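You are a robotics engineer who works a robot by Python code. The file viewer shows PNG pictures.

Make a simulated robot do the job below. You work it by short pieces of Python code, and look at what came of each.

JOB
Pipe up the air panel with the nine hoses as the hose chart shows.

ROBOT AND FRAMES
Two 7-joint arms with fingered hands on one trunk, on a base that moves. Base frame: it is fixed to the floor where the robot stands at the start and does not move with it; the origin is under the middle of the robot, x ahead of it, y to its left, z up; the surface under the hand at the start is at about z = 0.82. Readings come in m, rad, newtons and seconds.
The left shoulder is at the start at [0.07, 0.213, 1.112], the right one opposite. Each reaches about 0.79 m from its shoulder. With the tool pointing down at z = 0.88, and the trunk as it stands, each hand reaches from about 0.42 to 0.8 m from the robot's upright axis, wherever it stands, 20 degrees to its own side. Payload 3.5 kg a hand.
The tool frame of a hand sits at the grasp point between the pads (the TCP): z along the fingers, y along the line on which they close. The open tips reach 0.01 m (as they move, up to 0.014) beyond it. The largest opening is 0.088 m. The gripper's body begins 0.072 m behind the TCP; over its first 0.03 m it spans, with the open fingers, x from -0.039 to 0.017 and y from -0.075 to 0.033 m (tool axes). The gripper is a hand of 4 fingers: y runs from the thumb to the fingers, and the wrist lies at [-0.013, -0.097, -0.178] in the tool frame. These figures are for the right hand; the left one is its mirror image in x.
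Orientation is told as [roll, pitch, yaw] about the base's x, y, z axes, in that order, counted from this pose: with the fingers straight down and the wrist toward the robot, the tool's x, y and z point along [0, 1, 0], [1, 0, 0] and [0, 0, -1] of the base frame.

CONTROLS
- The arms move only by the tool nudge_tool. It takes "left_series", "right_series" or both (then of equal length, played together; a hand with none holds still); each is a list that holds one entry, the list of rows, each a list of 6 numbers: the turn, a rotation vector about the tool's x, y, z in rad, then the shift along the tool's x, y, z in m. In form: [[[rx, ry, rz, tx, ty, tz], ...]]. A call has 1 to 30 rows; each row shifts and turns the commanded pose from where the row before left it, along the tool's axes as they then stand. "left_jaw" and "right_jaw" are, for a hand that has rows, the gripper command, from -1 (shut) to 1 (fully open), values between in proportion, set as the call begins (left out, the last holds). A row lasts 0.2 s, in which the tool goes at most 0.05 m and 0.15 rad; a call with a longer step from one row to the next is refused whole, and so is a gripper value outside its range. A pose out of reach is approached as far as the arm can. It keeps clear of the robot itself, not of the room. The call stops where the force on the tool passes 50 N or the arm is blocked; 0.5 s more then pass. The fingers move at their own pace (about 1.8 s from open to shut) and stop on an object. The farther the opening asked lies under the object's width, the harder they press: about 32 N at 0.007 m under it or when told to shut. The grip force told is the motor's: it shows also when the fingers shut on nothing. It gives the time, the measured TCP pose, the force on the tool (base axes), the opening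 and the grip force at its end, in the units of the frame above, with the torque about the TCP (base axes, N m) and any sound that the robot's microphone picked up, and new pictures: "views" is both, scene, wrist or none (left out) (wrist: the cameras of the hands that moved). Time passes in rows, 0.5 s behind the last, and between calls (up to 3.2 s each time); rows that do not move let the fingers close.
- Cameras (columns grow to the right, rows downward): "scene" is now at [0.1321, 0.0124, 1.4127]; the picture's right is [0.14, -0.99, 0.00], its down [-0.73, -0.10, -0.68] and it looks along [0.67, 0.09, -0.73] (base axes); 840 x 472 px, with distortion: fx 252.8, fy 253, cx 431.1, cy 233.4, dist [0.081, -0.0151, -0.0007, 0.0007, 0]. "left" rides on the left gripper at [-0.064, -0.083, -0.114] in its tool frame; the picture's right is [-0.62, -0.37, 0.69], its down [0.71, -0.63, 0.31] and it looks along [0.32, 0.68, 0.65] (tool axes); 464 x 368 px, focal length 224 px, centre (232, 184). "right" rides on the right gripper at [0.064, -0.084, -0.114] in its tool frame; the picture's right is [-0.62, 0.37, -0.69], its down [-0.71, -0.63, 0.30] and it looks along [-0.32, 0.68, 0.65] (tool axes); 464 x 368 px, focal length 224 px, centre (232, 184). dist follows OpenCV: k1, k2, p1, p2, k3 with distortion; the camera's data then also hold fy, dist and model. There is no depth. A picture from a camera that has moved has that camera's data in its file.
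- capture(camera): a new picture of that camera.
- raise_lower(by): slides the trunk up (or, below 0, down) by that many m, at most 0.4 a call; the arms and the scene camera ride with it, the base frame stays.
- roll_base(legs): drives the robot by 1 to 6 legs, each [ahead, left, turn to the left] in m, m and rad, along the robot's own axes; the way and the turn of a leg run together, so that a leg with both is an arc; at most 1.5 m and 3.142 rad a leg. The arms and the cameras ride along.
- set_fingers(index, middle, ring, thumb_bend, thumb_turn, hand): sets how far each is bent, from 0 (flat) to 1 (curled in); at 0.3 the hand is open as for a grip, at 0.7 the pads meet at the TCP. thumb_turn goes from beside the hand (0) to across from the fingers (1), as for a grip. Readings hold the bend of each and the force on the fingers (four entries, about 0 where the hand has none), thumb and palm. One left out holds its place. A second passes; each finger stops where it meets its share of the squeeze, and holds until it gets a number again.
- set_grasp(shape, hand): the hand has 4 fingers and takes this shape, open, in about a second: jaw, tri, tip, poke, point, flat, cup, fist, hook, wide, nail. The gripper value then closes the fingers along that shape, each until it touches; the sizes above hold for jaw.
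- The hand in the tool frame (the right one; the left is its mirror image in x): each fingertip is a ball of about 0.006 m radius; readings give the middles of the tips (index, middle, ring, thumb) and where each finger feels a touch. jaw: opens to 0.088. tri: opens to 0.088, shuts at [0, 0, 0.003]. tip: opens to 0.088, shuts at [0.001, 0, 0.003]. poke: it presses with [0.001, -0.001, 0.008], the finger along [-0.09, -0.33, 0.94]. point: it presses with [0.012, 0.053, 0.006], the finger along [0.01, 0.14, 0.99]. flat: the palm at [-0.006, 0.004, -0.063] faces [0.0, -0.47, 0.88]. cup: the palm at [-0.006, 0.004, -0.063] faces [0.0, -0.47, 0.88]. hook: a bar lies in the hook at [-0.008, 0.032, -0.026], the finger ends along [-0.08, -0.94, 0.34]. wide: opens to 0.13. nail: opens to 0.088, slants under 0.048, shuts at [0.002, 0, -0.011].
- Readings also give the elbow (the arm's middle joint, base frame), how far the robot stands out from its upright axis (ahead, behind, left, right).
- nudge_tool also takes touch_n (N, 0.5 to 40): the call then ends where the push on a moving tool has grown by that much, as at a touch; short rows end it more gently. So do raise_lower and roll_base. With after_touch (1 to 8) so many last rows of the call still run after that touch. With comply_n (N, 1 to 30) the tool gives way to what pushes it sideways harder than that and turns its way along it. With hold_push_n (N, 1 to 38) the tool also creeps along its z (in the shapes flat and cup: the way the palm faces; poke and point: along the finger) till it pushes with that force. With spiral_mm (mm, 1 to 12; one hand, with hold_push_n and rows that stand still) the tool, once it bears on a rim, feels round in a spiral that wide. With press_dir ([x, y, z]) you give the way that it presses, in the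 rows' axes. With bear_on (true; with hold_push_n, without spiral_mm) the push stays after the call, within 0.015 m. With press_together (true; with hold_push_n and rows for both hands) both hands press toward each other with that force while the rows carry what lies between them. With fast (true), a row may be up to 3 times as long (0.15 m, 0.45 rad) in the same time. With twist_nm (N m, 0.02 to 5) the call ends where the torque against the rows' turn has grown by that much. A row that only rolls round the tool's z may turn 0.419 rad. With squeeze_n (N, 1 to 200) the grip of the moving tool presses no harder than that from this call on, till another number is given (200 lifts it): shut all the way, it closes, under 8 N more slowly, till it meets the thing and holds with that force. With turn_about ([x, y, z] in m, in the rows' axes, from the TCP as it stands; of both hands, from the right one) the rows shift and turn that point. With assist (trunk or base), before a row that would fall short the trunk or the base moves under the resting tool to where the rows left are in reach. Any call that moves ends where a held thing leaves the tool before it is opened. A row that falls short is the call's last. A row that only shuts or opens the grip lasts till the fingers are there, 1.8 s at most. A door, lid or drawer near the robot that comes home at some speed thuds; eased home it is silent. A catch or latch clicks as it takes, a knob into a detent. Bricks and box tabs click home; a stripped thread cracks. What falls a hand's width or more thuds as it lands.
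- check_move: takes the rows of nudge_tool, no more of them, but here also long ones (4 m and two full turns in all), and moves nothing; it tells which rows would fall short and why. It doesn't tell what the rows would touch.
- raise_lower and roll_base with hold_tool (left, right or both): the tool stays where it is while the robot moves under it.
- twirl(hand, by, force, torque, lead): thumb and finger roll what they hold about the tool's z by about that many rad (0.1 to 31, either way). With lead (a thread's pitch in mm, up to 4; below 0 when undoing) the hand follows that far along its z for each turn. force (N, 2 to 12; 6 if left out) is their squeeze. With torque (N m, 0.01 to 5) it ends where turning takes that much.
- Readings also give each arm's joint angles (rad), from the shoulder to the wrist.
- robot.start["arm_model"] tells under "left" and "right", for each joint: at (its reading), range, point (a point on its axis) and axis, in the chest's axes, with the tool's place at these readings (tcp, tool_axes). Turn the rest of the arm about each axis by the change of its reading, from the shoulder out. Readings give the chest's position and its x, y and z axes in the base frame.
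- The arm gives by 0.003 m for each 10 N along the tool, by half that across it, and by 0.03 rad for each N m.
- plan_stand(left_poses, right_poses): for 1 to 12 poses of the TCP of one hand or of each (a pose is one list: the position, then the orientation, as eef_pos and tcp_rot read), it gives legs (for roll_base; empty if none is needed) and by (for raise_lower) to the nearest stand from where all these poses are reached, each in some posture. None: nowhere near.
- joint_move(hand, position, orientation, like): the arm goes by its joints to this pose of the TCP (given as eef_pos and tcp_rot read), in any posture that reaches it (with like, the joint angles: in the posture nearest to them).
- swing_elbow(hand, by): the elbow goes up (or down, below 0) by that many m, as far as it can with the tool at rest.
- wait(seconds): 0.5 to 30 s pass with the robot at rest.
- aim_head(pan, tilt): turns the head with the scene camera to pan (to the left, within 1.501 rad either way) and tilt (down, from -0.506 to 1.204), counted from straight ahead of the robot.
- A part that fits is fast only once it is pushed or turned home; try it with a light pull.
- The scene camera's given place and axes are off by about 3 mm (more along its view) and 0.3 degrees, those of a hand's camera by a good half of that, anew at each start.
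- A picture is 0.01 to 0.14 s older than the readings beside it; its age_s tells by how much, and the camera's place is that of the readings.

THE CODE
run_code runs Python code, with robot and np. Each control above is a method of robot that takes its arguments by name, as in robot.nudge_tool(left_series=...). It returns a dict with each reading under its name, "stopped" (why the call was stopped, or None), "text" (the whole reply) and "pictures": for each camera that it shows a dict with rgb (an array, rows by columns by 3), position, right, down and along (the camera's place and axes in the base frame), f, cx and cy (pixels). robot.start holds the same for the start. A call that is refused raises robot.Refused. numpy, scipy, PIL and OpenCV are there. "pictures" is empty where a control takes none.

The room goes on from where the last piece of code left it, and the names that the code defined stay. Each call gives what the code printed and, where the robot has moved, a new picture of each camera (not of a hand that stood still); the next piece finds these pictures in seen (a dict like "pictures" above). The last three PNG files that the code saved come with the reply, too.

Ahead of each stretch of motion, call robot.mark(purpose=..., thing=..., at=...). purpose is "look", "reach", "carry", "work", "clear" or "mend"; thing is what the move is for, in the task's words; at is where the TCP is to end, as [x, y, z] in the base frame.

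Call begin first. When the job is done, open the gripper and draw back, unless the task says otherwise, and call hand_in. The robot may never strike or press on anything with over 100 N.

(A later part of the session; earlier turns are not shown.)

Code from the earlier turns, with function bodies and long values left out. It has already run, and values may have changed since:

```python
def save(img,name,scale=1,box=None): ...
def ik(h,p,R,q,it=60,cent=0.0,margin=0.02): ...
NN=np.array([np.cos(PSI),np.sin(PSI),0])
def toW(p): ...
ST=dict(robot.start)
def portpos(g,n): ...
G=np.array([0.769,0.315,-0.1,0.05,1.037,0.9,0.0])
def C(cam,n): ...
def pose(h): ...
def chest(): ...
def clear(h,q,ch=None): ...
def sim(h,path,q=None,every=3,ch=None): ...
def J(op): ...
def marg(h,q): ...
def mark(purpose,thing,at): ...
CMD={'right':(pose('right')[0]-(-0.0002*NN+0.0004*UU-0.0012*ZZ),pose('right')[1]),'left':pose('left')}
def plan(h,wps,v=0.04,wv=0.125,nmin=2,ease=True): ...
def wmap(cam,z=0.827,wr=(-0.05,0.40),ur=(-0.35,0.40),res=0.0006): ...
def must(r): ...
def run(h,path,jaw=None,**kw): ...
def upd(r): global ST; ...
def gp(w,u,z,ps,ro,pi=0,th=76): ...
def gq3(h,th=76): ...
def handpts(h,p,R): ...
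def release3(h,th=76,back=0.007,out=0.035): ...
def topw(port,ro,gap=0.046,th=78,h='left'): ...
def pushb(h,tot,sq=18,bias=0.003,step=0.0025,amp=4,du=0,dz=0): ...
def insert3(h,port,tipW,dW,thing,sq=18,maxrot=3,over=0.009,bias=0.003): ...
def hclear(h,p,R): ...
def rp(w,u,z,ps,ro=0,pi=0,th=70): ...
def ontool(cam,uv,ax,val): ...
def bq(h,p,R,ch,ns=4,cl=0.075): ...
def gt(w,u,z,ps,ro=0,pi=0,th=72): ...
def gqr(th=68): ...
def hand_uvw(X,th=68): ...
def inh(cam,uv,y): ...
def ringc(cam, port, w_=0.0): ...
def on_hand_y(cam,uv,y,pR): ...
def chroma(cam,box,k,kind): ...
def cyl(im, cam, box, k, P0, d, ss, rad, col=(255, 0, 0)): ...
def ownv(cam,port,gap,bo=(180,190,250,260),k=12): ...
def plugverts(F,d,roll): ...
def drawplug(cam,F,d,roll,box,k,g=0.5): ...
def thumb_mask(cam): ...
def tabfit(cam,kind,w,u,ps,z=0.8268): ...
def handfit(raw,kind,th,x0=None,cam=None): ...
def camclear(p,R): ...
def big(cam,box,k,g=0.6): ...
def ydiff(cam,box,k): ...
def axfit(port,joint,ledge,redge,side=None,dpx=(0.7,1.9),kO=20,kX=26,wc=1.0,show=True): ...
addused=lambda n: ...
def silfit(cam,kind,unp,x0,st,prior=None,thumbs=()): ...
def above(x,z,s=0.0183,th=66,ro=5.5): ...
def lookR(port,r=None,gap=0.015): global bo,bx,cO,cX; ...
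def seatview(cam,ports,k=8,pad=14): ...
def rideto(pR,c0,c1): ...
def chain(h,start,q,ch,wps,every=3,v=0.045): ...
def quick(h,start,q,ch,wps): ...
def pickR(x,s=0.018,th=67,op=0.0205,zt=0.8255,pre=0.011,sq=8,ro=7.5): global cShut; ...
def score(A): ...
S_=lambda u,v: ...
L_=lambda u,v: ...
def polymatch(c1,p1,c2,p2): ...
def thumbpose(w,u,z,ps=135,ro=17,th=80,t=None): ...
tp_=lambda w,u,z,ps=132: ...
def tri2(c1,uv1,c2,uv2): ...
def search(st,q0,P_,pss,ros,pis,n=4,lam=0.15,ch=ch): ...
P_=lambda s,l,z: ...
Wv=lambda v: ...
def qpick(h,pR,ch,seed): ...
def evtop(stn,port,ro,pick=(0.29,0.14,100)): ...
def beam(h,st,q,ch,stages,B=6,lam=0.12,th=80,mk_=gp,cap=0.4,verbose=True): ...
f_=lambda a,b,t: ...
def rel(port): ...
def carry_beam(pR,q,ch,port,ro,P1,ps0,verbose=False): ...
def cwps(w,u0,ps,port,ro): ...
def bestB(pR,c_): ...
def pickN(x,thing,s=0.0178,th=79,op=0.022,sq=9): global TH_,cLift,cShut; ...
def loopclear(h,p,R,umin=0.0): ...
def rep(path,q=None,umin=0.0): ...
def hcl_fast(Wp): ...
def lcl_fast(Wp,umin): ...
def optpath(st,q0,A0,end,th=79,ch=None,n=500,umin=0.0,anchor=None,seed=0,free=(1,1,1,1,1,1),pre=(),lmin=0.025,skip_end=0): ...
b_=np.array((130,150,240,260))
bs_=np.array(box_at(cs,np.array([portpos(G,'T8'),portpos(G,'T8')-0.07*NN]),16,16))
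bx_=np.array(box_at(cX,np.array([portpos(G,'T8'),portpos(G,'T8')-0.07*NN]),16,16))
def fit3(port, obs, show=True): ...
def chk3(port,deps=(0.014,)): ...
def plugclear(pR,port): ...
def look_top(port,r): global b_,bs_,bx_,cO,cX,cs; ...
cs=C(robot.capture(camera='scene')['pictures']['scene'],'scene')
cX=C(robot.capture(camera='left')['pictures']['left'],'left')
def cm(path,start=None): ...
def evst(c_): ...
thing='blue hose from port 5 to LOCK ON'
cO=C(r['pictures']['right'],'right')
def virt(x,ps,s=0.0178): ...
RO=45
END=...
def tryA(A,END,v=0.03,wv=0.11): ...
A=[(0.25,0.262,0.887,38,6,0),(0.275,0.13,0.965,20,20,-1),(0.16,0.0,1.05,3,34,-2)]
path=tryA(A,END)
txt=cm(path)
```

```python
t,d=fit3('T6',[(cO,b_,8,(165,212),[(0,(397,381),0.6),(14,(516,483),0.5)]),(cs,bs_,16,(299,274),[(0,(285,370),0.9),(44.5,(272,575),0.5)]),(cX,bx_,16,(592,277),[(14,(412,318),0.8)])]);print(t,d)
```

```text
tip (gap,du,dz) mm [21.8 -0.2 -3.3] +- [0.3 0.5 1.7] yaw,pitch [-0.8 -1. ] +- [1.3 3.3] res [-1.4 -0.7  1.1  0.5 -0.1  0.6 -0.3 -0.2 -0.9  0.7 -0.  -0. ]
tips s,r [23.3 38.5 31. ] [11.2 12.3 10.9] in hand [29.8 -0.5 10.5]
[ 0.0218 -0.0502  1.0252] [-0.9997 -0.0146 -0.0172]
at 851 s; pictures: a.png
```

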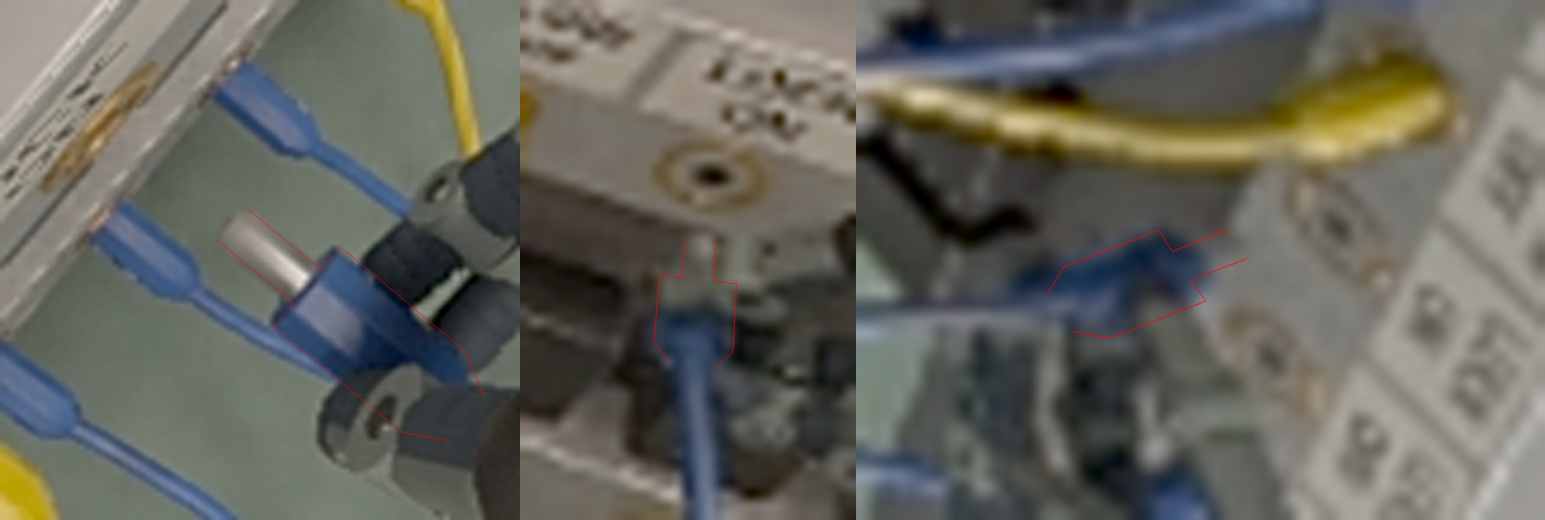

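```python
p_old=pose('right')[0]
r1=robot.capture(camera='right');r2=robot.capture(camera='scene')
print([k for k in r1.keys()][:30])
try: upd(r1)
except Exception as e: print(e)
print(toW(p_old),toW(pose('right')[0]),toW(CMD['right'][0]), r1['pictures']['right']['position']-cO['raw']['position'])
look_top('T6',{'pictures':{'right':r1['pictures']['right'],'scene':r2['pictures']['scene']}})
```

```text
['stopped', 'text', 'taken', 'pictures']
[ 0.0532 -0.0536  1.0275] [ 0.0532 -0.0536  1.0275] [ 0.0532 -0.0536  1.0275] [0. 0. 0.]
own port px [140. 229.]
at 851 s; pictures: a.png, b.png, c.png
```

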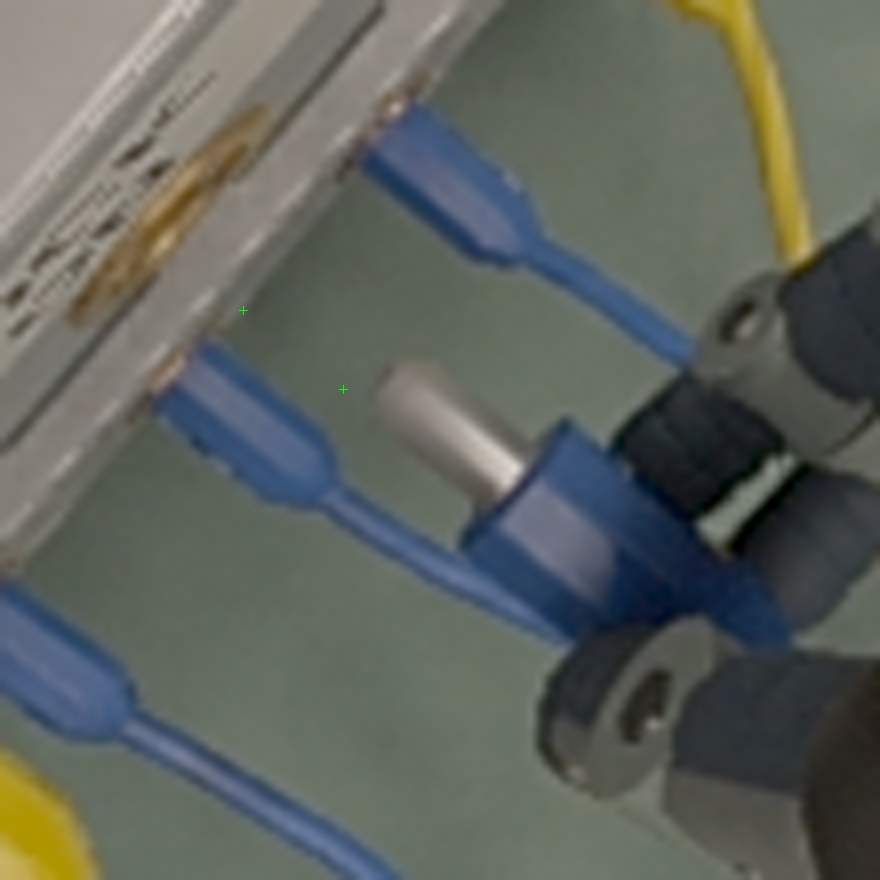

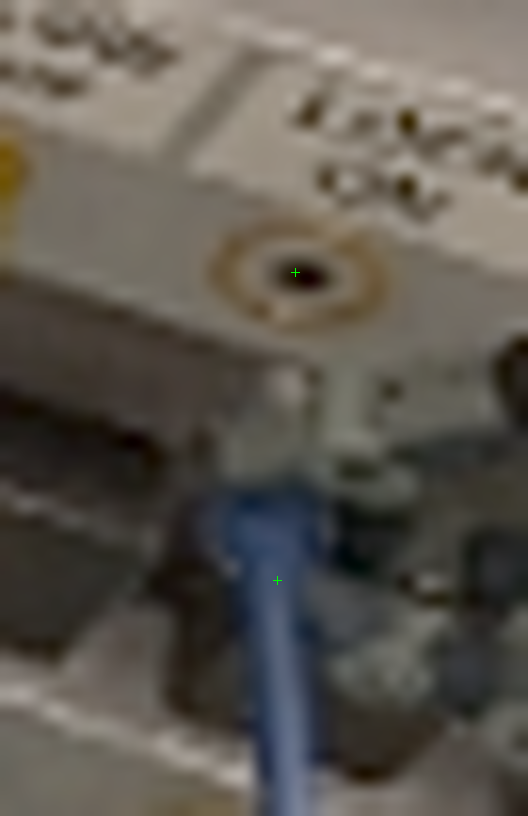

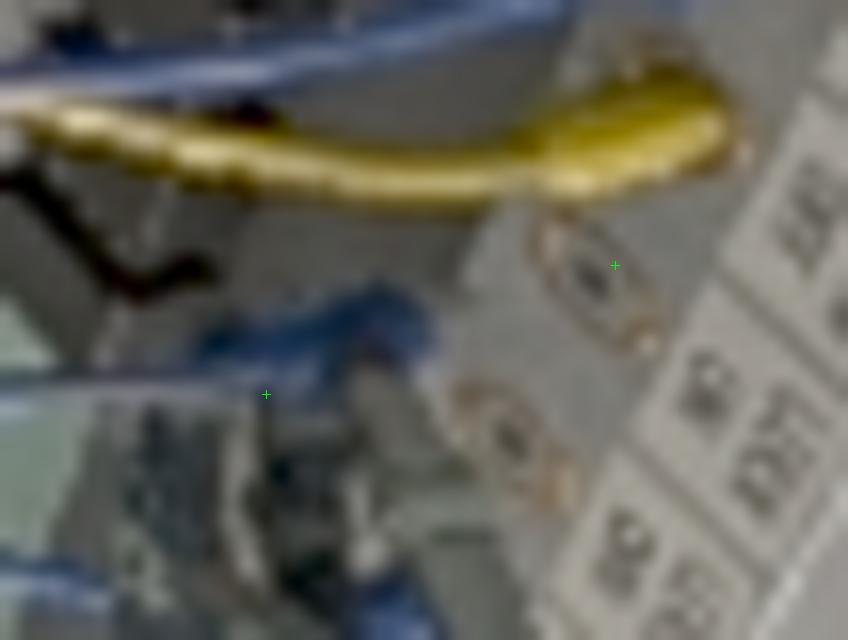

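```python
mark('carry',thing,CMD['right'][0]+0.026*NN)
hp,ok=insert3('right','T6',t,d,thing);print(ok);rel('T6');chk3('T6')
```

```text
T [ 0.0298 -0.0005  0.0105] d [0.977 0.031 0.212]
right W[ 0.0276 -0.0558  1.0301] F[-4.5, 0.6, 0.8] w0.0087 grip8.8 stop=None err [ 0.3 -1.9 -0.1] 0.005 
   q [ 2.37  1.01  0.09  1.26  0.66 -0.55  1.02] elb [ 0.32 -0.14  1.37] chart [0.332, 0.22, 0.176, 0.156, 0.219] chestz 1.2757
   gq3 (out,fwd) [(-0.6, -0.2), (0.0, 0.9), (-0.3, 0.3)] ff [4.7, 4.4, 0.0, 0.0, 8.9, 0.0] tips [[6.7, 8.3, 3.3], [-8.2, 10.6, 2.8], [-1.3, -11.2, 2.3]] w 0.0087 grip 8.8
tip now [-0.0037 -0.0518  1.0282]
False
   tips rel. axis (w,y,up) I,M,T [[20.1, 11.0, 3.4], [34.7, 13.7, 0.8], [28.7, -8.3, 2.7]] F [4.5 0.1 0.8] ff [4.7, 4.4, 0.0, 0.0, 8.9, 0.0] T [0.0, -0.01, 0.03]
at 853 s; pictures: scene, right, a.png
```

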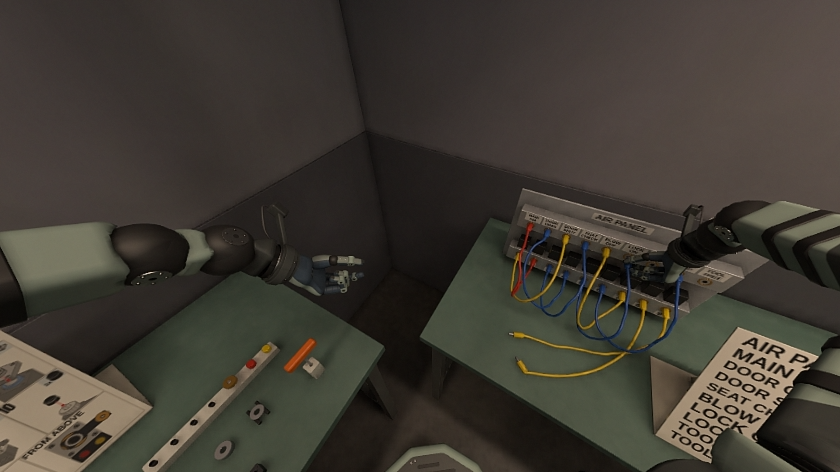

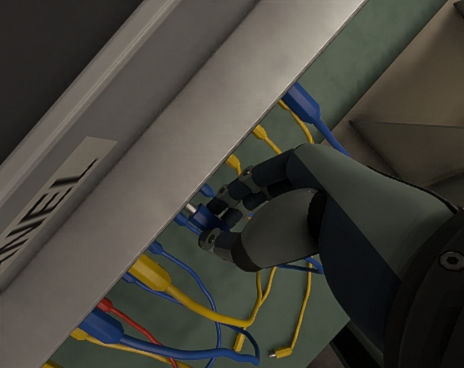

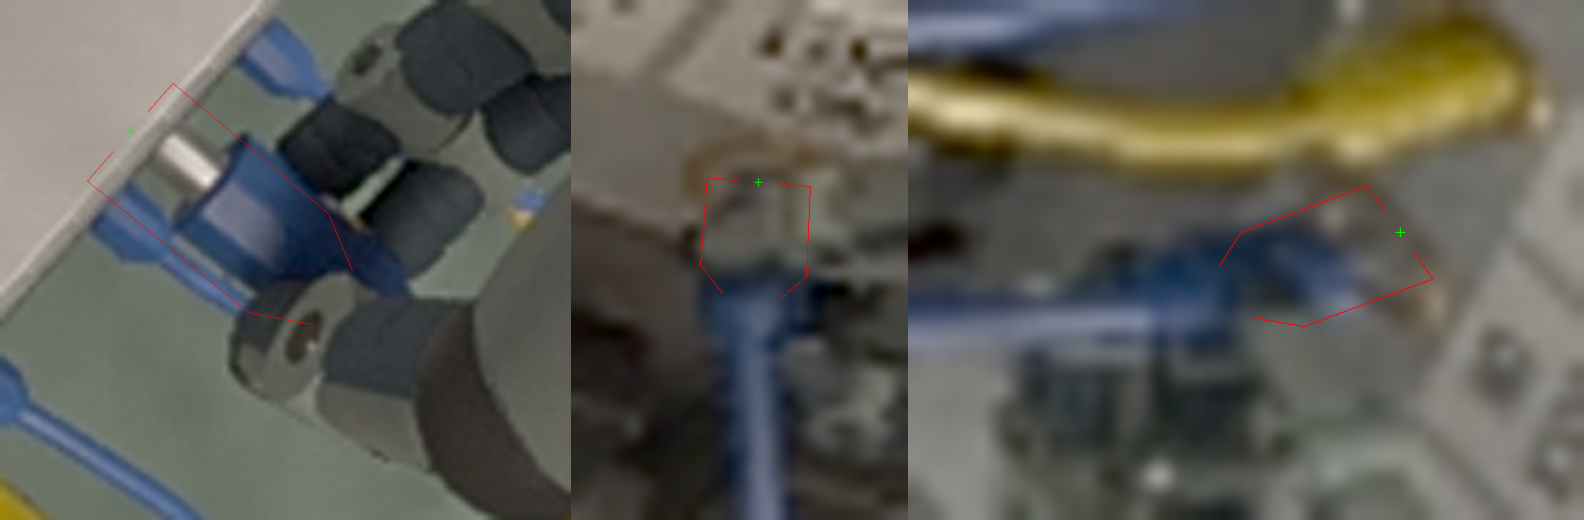

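```python
p,R=pose('right');tw=toW(p+R@hp['T']);e=toW(portpos(G,'T6'))-tw;print(e)
mark('work',thing,p+0.012*NN)
r=pushb('right',0.014+tw[0]+0.009-max(0,(CMD['right'][0]-p)@NN)*0.5,sq=18,bias=0.003,du=0.6*e[1],dz=0.5*e[2]);print('snap' in r['text']);p,R=pose('right');print('tip now',toW(p+R@hp['T']));rel('T6');chk3('T6')
```

```text
[0.0037 0.0018 0.0003]
right W[ 0.0136 -0.0538  1.0324] F[-15.8, -1.9, -0.8] w0.0075 grip18.2 stop=None err [ 5.4 -3.1 -0.1] 0.016 
   q [ 2.27  0.96  0.12  1.14  0.64 -0.64  1.03] elb [ 0.31 -0.13  1.36] chart [0.329, 0.225, 0.186, 0.167, 0.232] chestz 1.2759
   >> heard: snap
   extra: ['heard: snap']
F w,u,z [15.5078 -3.5719 -0.8   ]
   gq3 (out,fwd) [(-0.7, -0.6), (-0.1, -0.1), (0.0, -0.2)] ff [12.4, 8.9, 0.0, 0.1, 18.2, 0.1] tips [[8.5, 9.0, 4.1], [-8.2, 10.6, 2.8], [-2.0, -10.7, 2.4]] w 0.0075 grip 18.2
True
tip now [-0.0177 -0.0498  1.0302]
   tips rel. axis (w,y,up) I,M,T [[4.3, 8.7, 3.1], [20.9, 10.7, 1.1], [15.4, -10.8, 2.7]] F [15.5 -3.6 -0.8] ff [12.4, 8.9, 0.0, 0.1, 18.2, 0.1] T [0.0, 0.12, -0.03]
at 855 s; pictures: scene, right, a.png
```

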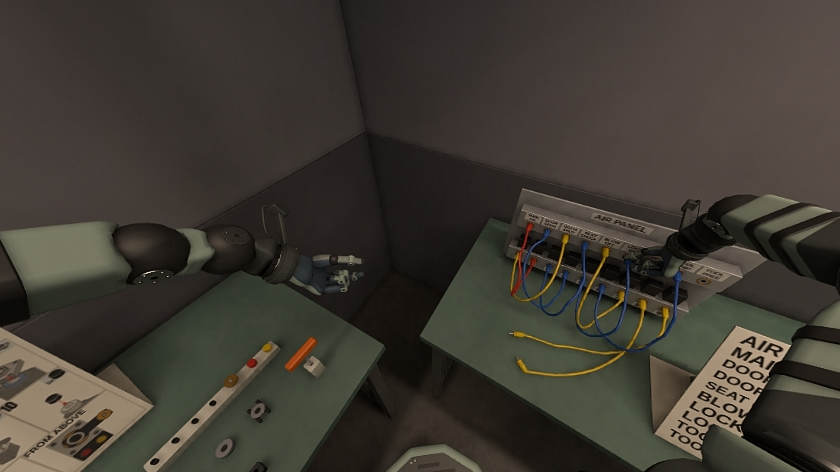

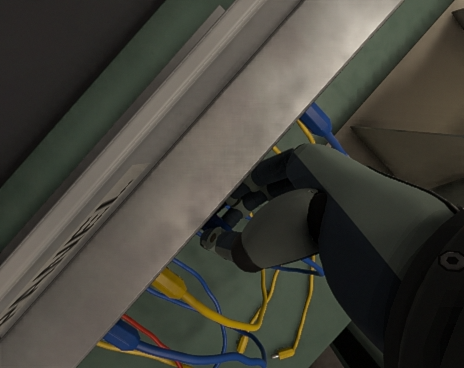

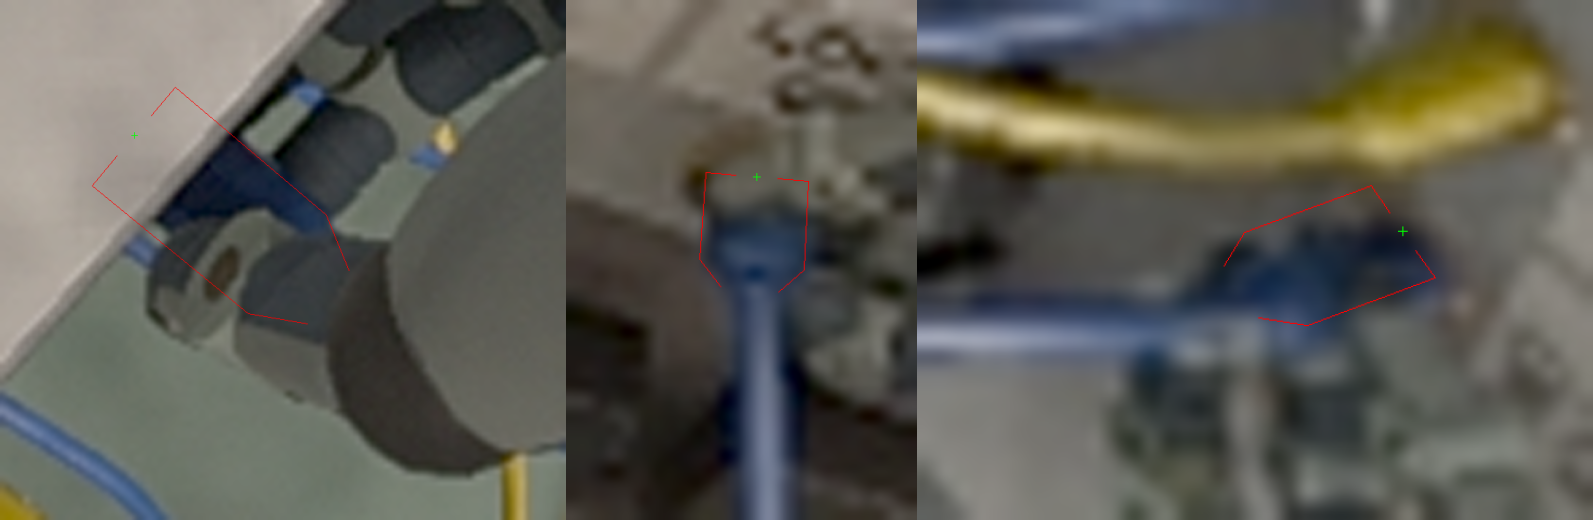

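```python
path=release3('right',72,back=0.008,out=0.033);path=path[:2]+[path[1]]+path[2:]
pc=[plugclear(x_,'T8') for x_ in path];print([np.round(toW(p),4).tolist() for p,R in path],pc)
if min(pc)>0.02:
    mark('clear',thing,path[-1][0])
    r=run('right',path,jaw=J(0.024));addused('T6');chk3('T6')
    cs=C(robot.capture(camera='scene')['pictures']['scene'],'scene');save(wmap(cs),'b.png');save(big(cs,(440,190,740,400),5,0.8),'c.png')
```

```text
[[0.0166, -0.0538, 1.0324], [0.0186, -0.0538, 1.0324], [0.0186, -0.0538, 1.0324], [0.0203, -0.0559, 1.0345], [0.0221, -0.0643, 1.0429], [0.0253, -0.077, 1.0616]] [0.031, 0.031, 0.031, 0.031, 0.031, 0.036]
right W[ 0.0238 -0.0768  1.0618] F[1.0, -0.2, -0.5] w0.0252 grip0.0 stop=None err [-1.6  0.2  0.2] 0.004 
   q [ 2.48  1.    0.01  1.22  0.72 -0.63  0.94] elb [ 0.33 -0.15  1.38] chart [0.346, 0.239, 0.194, 0.154, 0.226] chestz 1.2752
at 857 s; pictures: scene, right, a.png, b.png, c.png
```

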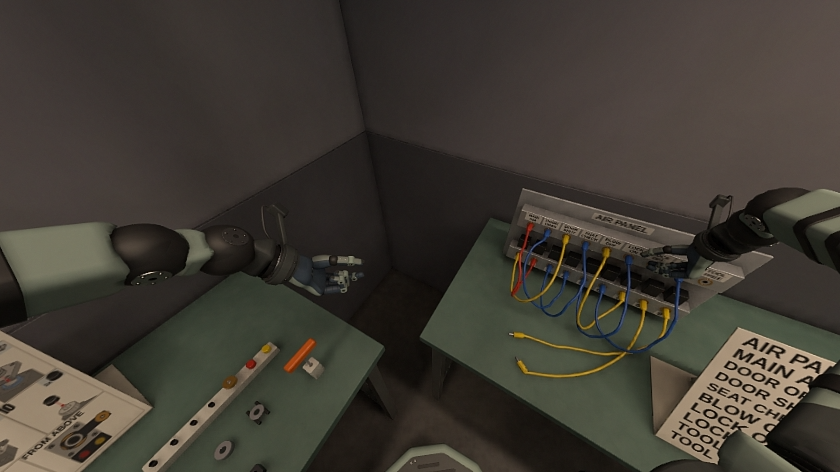

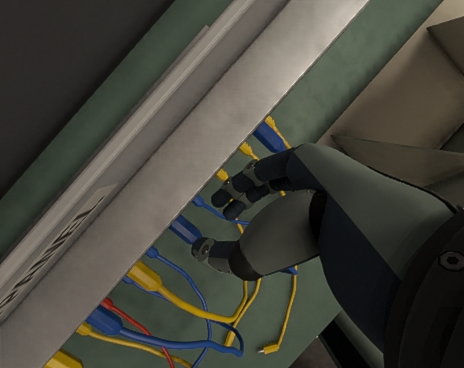

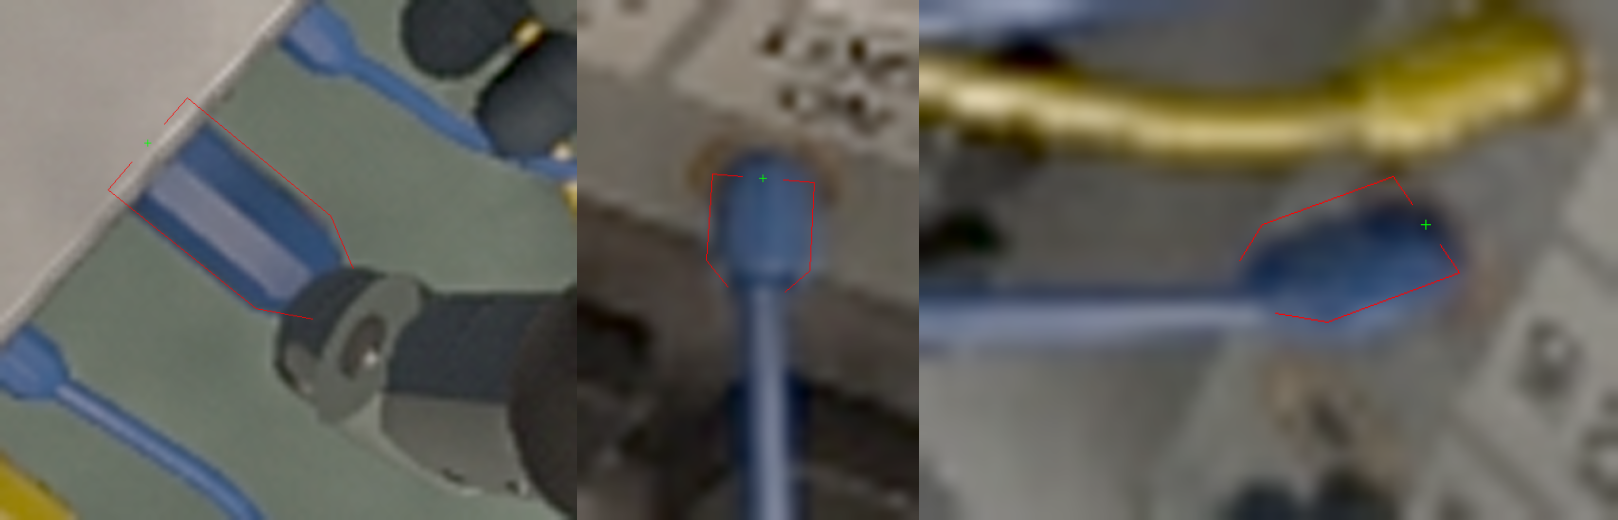

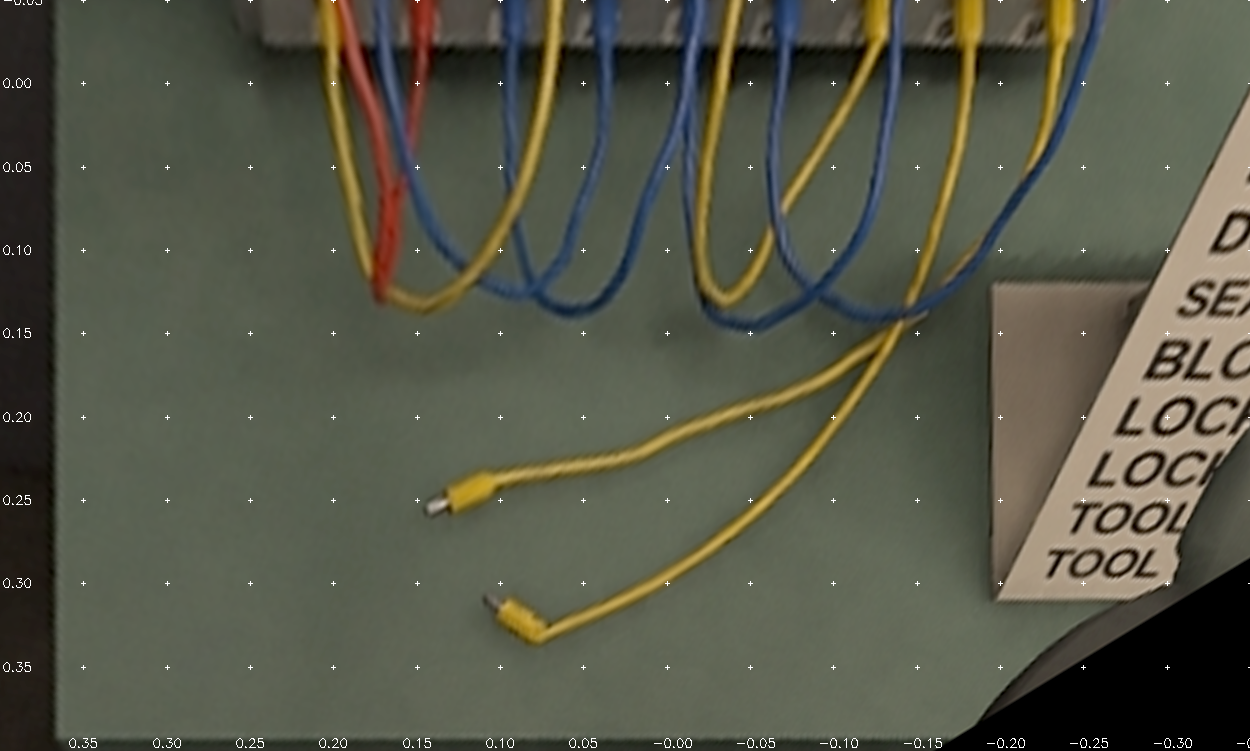

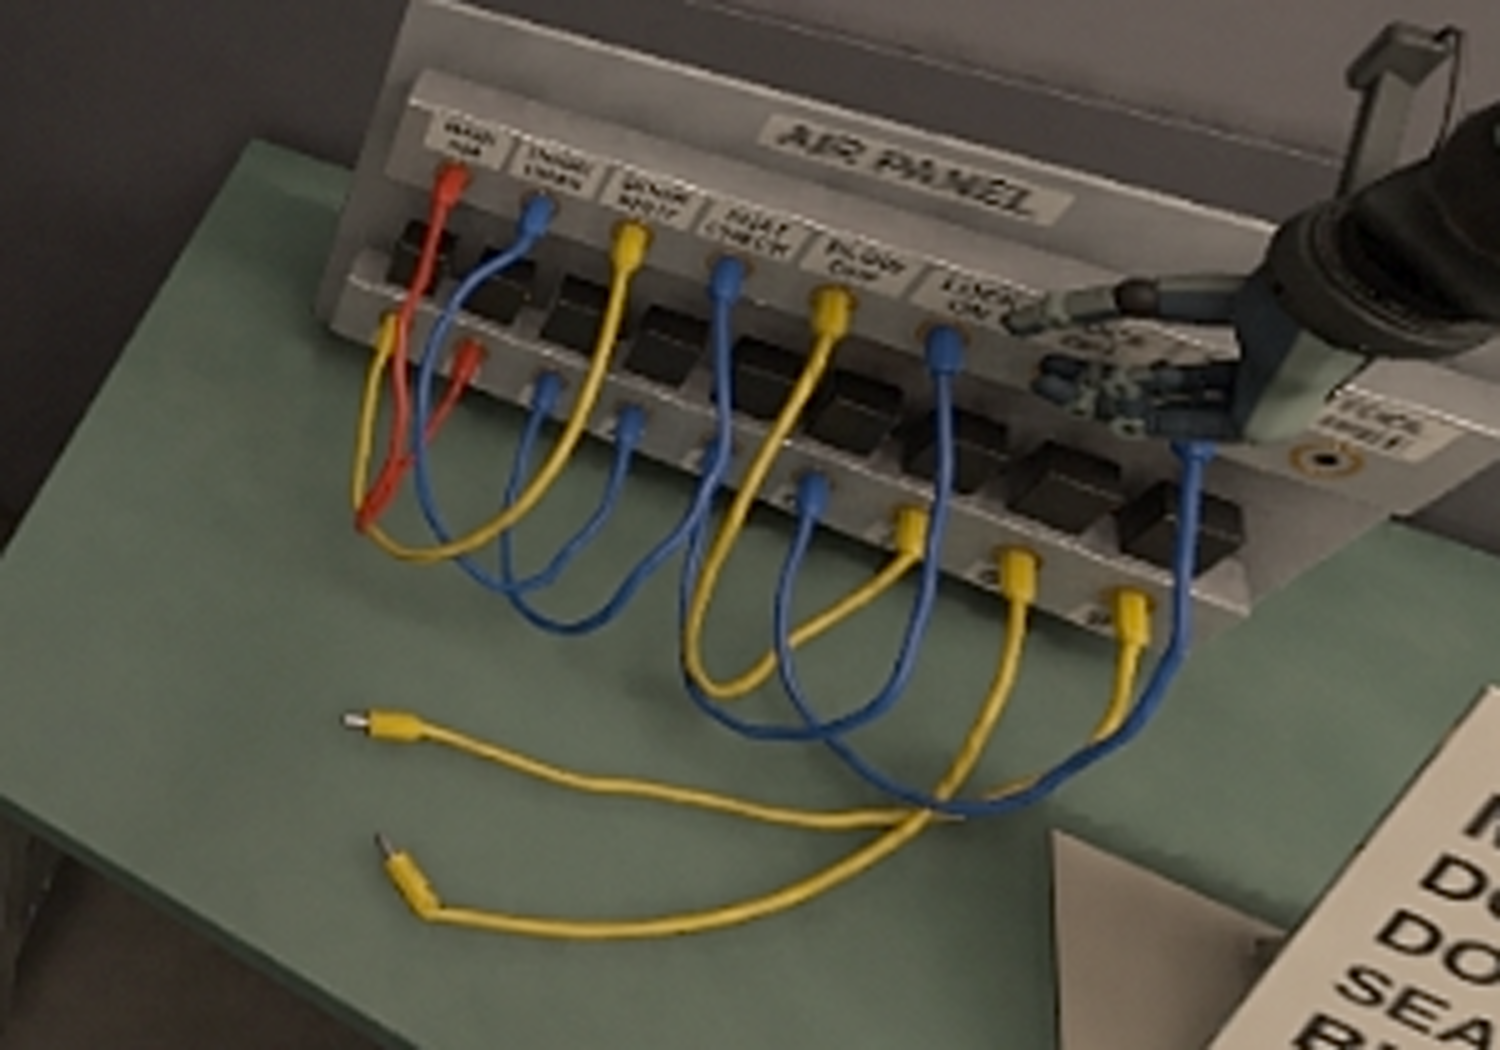

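```python
ch=chest();q0=np.array(ST['right_joint angles'])
for ro in (20,30,40,50,60,70):
  for gap in (0.01,0.049,0.08):
    pR=topw('T9',ro,gap,79,'right');q,e=qpick('right',pR,ch,q0);print(ro,gap,np.round(q,2),round(marg('right',q),2),e<1e-3,'T8',plugclear(pR,'T8'),'hand',hclear('right',*pR),'cam',camclear(*pR),'arm',np.round(clear('right',q,ch)[:3],3))
HOV=gp(0.324,0.085,0.853,55,0,0,79);first=gp(0.06,-0.06,1.105,0,42,0,79)
A=optpath(CMD['right'],q0,[(0.19,0.03,1.07,15,30,0),(0.31,0.08,0.93,48,5,0)],[HOV],umin=-0.16,pre=[first],skip_end=0,n=300,lmin=0.03)
path=plan('right',[first]+[gp(*a,79) for a in A]+[HOV],v=0.045,wv=0.13);res=rep(path,umin=-0.16)
print([loopclear('right',*x_,-0.16) for x_ in path]);print(cm(path))
```

```text
20 0.01 [ 2.2   0.88 -0.14  0.99  0.73 -0.57  0.86] 0.74 True T8 0.058 hand (0.088, -0.028) cam 0.207 arm [0.323 0.207 0.172]
20 0.049 [ 2.46  0.95 -0.2   1.25  0.82 -0.38  0.85] 0.51 True T8 0.065 hand (0.05, 0.011) cam 0.174 arm [0.35  0.207 0.154]
20 0.08 [ 2.65  1.   -0.28  1.43  0.89 -0.26  0.85] 0.31 True T8 0.073 hand (0.02, 0.042) cam 0.149 arm [0.367 0.209 0.145]
30 0.01 [ 2.22  0.97 -0.11  0.91  0.66 -0.7   0.82] 0.75 True T8 0.063 hand (0.086, -0.028) cam 0.207 arm [0.313 0.199 0.171]
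30 0.049 [ 2.53  1.04 -0.22  1.18  0.77 -0.5   0.77] 0.44 True T8 0.07 hand (0.047, 0.011) cam 0.173 arm [0.343 0.201 0.153]
30 0.08 [ 2.78  1.09 -0.34  1.36  0.85 -0.37  0.75] 0.19 True T8 0.078 hand (0.018, 0.042) cam 0.148 arm [0.362 0.205 0.145]
40 0.01 [ 2.19  1.06 -0.06  0.8   0.57 -0.86  0.8 ] 0.76 True T8 0.068 hand (0.086, -0.028) cam 0.206 arm [0.298 0.189 0.168]
40 0.049 [ 2.56  1.13 -0.22  1.09  0.72 -0.65  0.71] 0.4 True T8 0.075 hand (0.047, 0.011) cam 0.173 arm [0.333 0.195 0.15 ]
40 0.08 [ 2.88  1.18 -0.4   1.27  0.82 -0.51  0.67] 0.08 True T8 0.083 hand (0.016, 0.042) cam 0.148 arm [0.354 0.2   0.141]
50 0.01 [ 2.07  1.13  0.03  0.65  0.42 -1.05  0.85] 0.62 True T8 0.072 hand (0.086, -0.028) cam 0.204 arm [0.277 0.174 0.161]
50 0.049 [ 2.53  1.21 -0.19  0.97  0.65 -0.82  0.68] 0.43 True T8 0.08 hand (0.047, 0.011) cam 0.17 arm [0.318 0.183 0.141]
50 0.08 [ 2.93  1.25 -0.43  1.15  0.79 -0.67  0.59] 0.03 True T8 0.087 hand (0.016, 0.042) cam 0.145 arm [0.341 0.189 0.132]
60 0.01 [ 1.75  1.2   0.3   0.42  0.14 -1.28  1.04] 0.39 True T8 0.076 hand (0.086, -0.028) cam 0.2 arm [0.245 0.145 0.143]
60 0.049 [ 2.41  1.27 -0.11  0.83  0.52 -1.02  0.71] 0.56 True T8 0.084 hand (0.047, 0.011) cam 0.165 arm [0.3   0.163 0.127]
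60 0.08 [ 2.9   1.33 -0.41  1.02  0.75 -0.86  0.55] 0.07 True T8 0.09 hand (0.016, 0.042) cam 0.139 arm [0.324 0.173 0.117]
70 0.01 [ 1.43  1.28  0.7   0.35 -0.09 -1.37  1.22] 0.32 False T8 0.079 hand (0.086, -0.028) cam 0.195 arm [0.233 0.105 0.103]
70 0.049 [ 2.15  1.34  0.09  0.68  0.25 -1.23  0.89] 0.65 True T8 0.084 hand (0.047, 0.011) cam 0.159 arm [0.278 0.133 0.109]
70 0.08 [ 2.75  1.39 -0.34  0.88  0.59 -1.09  0.61] 0.21 True T8 0.09 hand (0.016, 0.042) cam 0.131 arm [0.306 0.148 0.097]
-0.143 (0.31, 0.091, 0.037, 0.365, 1.42, 0.47, [1.62, -0.05, 0.3, 2.2, 1.16, 0.63, 2.01])
[[0.143, 0.02, 1.072, 23.286, 21.23, -12.177], [0.321, 0.087, 0.858, 38.945, 6.092, -6.145]]
17 [ 1.62 -0.05  0.3   2.2   1.15  0.63  2.01] (0.27, 0.212, 0.0) hand-chart 0.079 cam 0.234 loops 0.03
[0.032, 0.122, 0.135, 0.148, 0.161, 0.169, 0.113, 0.051, 0.038, 0.03, 0.034, 0.047, 0.067, 0.075, 0.076, 0.076, 0.076]
every row is in reach
right fingertips at the last pose, as now bent (base frame): [[0.481, 0.426, 0.854], [0.471, 0.415, 0.852], [0.438, 0.413, 0.899], [0.448, 0.444, 0.855]]
at 857 s; pictures: scene
```

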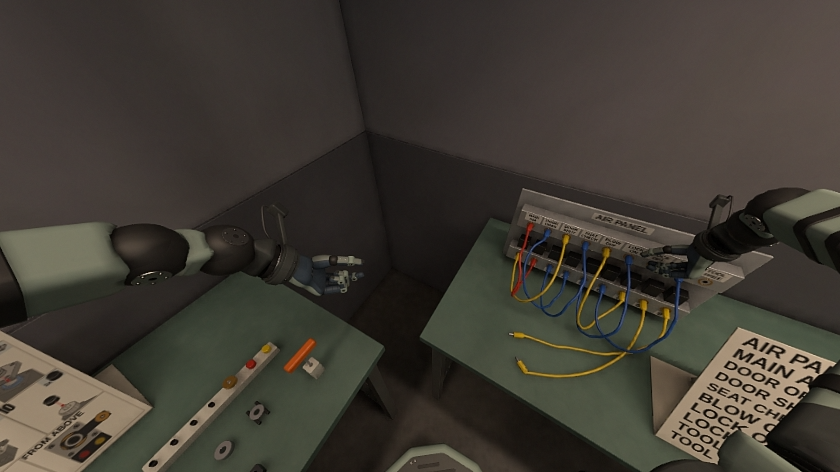

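```python
thing='yellow hose from port 8 to TOOL FREE'
A=[(0.17,0.02,1.075,20,24,-8),(0.30,0.08,0.93,42,7,-6)]
path=plan('right',[first]+[gp(*a,79) for a in A]+[HOV],v=0.045,wv=0.13);res=rep(path,umin=-0.16)
lc=[loopclear('right',*x_,-0.16) for x_ in path];print(lc);txt=cm(path);print(txt.split('\n')[0])
if 'every row is in reach' in txt and min(lc)>0.025:
    mark('reach',thing,HOV[0])
    r=must(run('right',path,jaw=J(0.0215),views='both'))
    cO=C(r['pictures']['right'],'right')
    x=tabfit(cO,'yellow',0.314,0.098,54)
```

```text
14 [ 1.62 -0.05  0.3   2.2   1.16  0.63  2.01] (0.2, 0.212, 0.0) hand-chart 0.08 cam 0.235 loops 0.033
[0.033, 0.122, 0.145, 0.169, 0.195, 0.177, 0.121, 0.081, 0.075, 0.063, 0.062, 0.071, 0.075, 0.076]
every row is in reach
right W[0.3246 0.0828 0.8554] F[-0.1, -0.3, 0.0] w0.0219 grip0.1 stop=None err [ 0.6 -1.2  0. ] 0.008 
   q [ 1.62 -0.05  0.29  2.22  1.16  0.64  2.02] elb [0.34 0.17 1.26] chart [0.441, 0.431, 0.363, 0.28, 0.384] chestz 1.2751
front face [  0.3139   0.0975  51.3517 -13.7551] cost 8.3
at 861 s; pictures: scene, right, a.png
```

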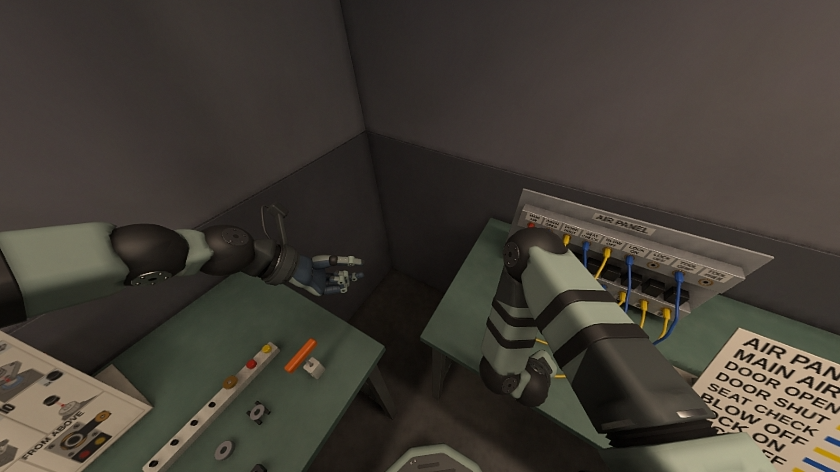

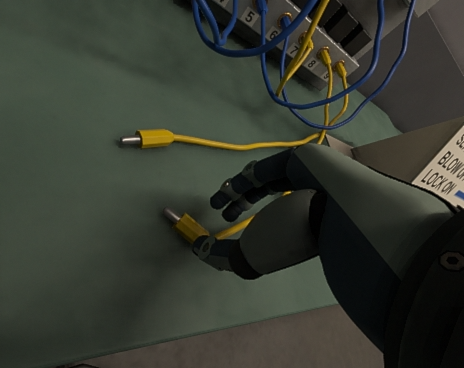

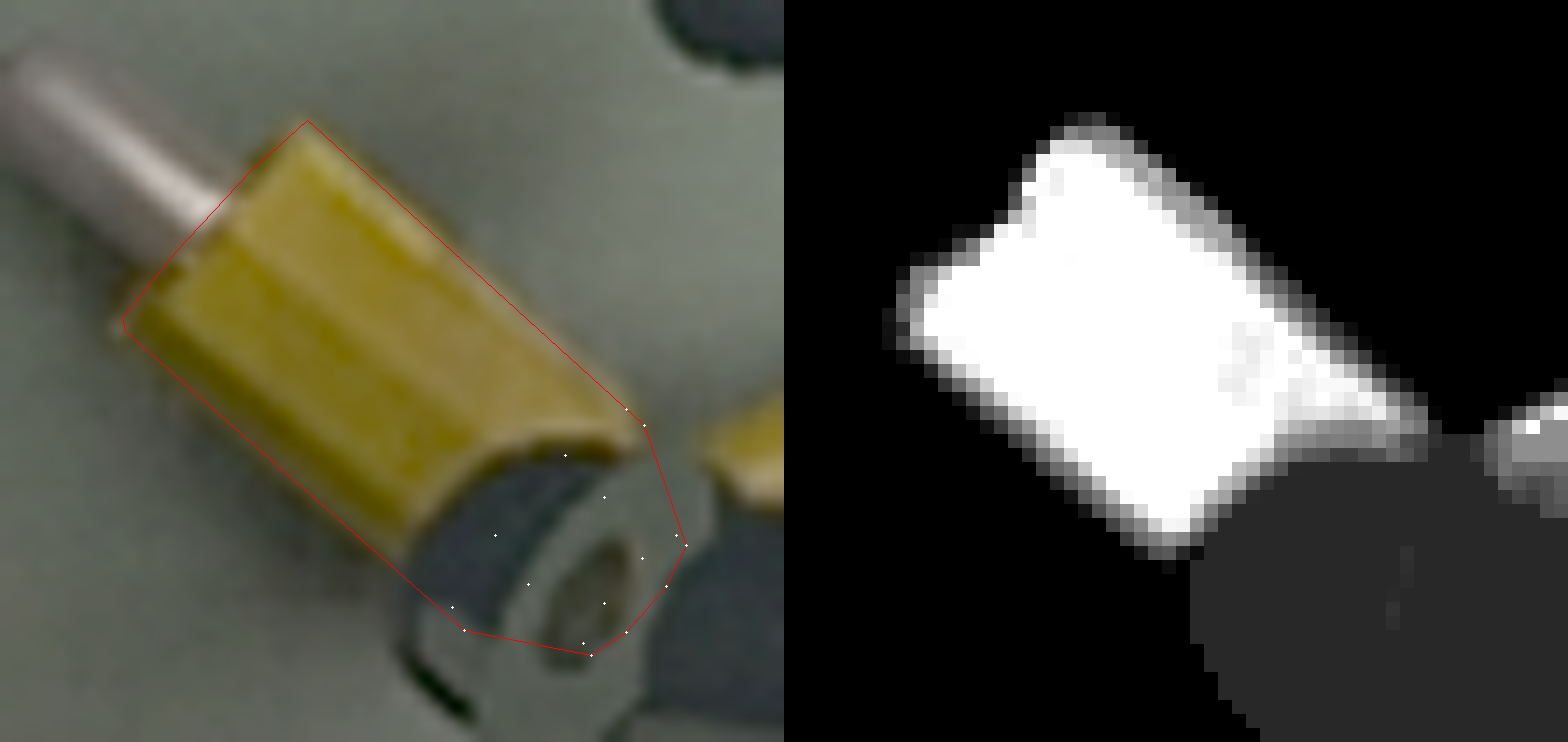

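```python
save(big(cO,(250,30,400,180),6,0.6),'b.png')
r=pickN(virt(x,55),thing,th=80,op=0.0215)
```

```text
right W[0.324  0.0812 0.8417] F[-0.3, 0.0, 0.2] w0.0219 grip0.0 stop=None err [-0.7 -2.   1.8] 0.005 
   q [ 1.58 -0.05  0.28  2.16  1.14  0.63  1.99] elb [0.34 0.17 1.25] chart [0.437, 0.428, 0.36, 0.279, 0.382] chestz 1.2751
   above [[0.3068, 0.0776, 0.8391], [0.3151, 0.0661, 0.8372], [0.3385, 0.0915, 0.8393]] 0.0219
right W[0.3245 0.0817 0.8304] F[1.6, -1.0, 1.7] w0.0218 grip0.0 stop=None err [-0.2 -1.5  2. ] 0.005 
   q [ 1.55 -0.05  0.27  2.12  1.13  0.64  1.97] elb [0.34 0.17 1.24] chart [0.435, 0.425, 0.358, 0.279, 0.381] chestz 1.2752
   down [[0.3074, 0.0781, 0.8278], [0.3157, 0.0666, 0.8259], [0.339, 0.0921, 0.828]]
right W[0.3246 0.0819 0.8315] F[0.8, -1.7, 4.3] w0.0045 grip8.7 stop=None 
   q [ 1.55 -0.05  0.27  2.12  1.13  0.63  1.97] elb [0.34 0.17 1.24] chart [0.436, 0.425, 0.358, 0.278, 0.381] chestz 1.2752
   tips [0.0081, 0.0092, 0.004] [-0.0002, -0.0121, 0.0029] ff [5.7, 6.2, 0.0, 0.0, 10.4, 0.0] touch [[0.0079, 0.0064, 0.0039], [-0.0083, 0.006, 0.0074], None, [-0.0003, -0.0078, 0.0029]] t 864.4
   gq3 (out,fwd) [(-0.1, -0.2), (4.8, 0.9), (0.0, -0.1)] ff [5.7, 6.2, 0.0, 0.0, 10.4, 0.0] tips [[8.1, 9.2, 4.0], [-8.3, 8.6, 2.5], [-0.2, -12.1, 2.9]] w 0.0045 grip 8.7
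right W[0.3246 0.0821 0.8436] F[-0.4, 0.1, 0.4] w0.0031 grip6.1 stop=None err [-0.1 -1.1  1.2] 0.004 
   q [ 1.59 -0.05  0.28  2.17  1.14  0.63  1.99] elb [0.34 0.17 1.25] chart [0.438, 0.428, 0.361, 0.278, 0.382] chestz 1.2751
   gq3 (out,fwd) [(0.6, -1.4), (-0.8, 0.9), (1.1, 1.7)] ff [3.7, 2.8, 0.0, 0.1, 7.6, 0.0] tips [[7.6, 9.0, 3.2], [-6.9, 9.6, 4.5], [-1.1, -11.3, 2.7]] w 0.0031 grip 6.1
at 865 s; pictures: scene, right, b.png, a.png
```

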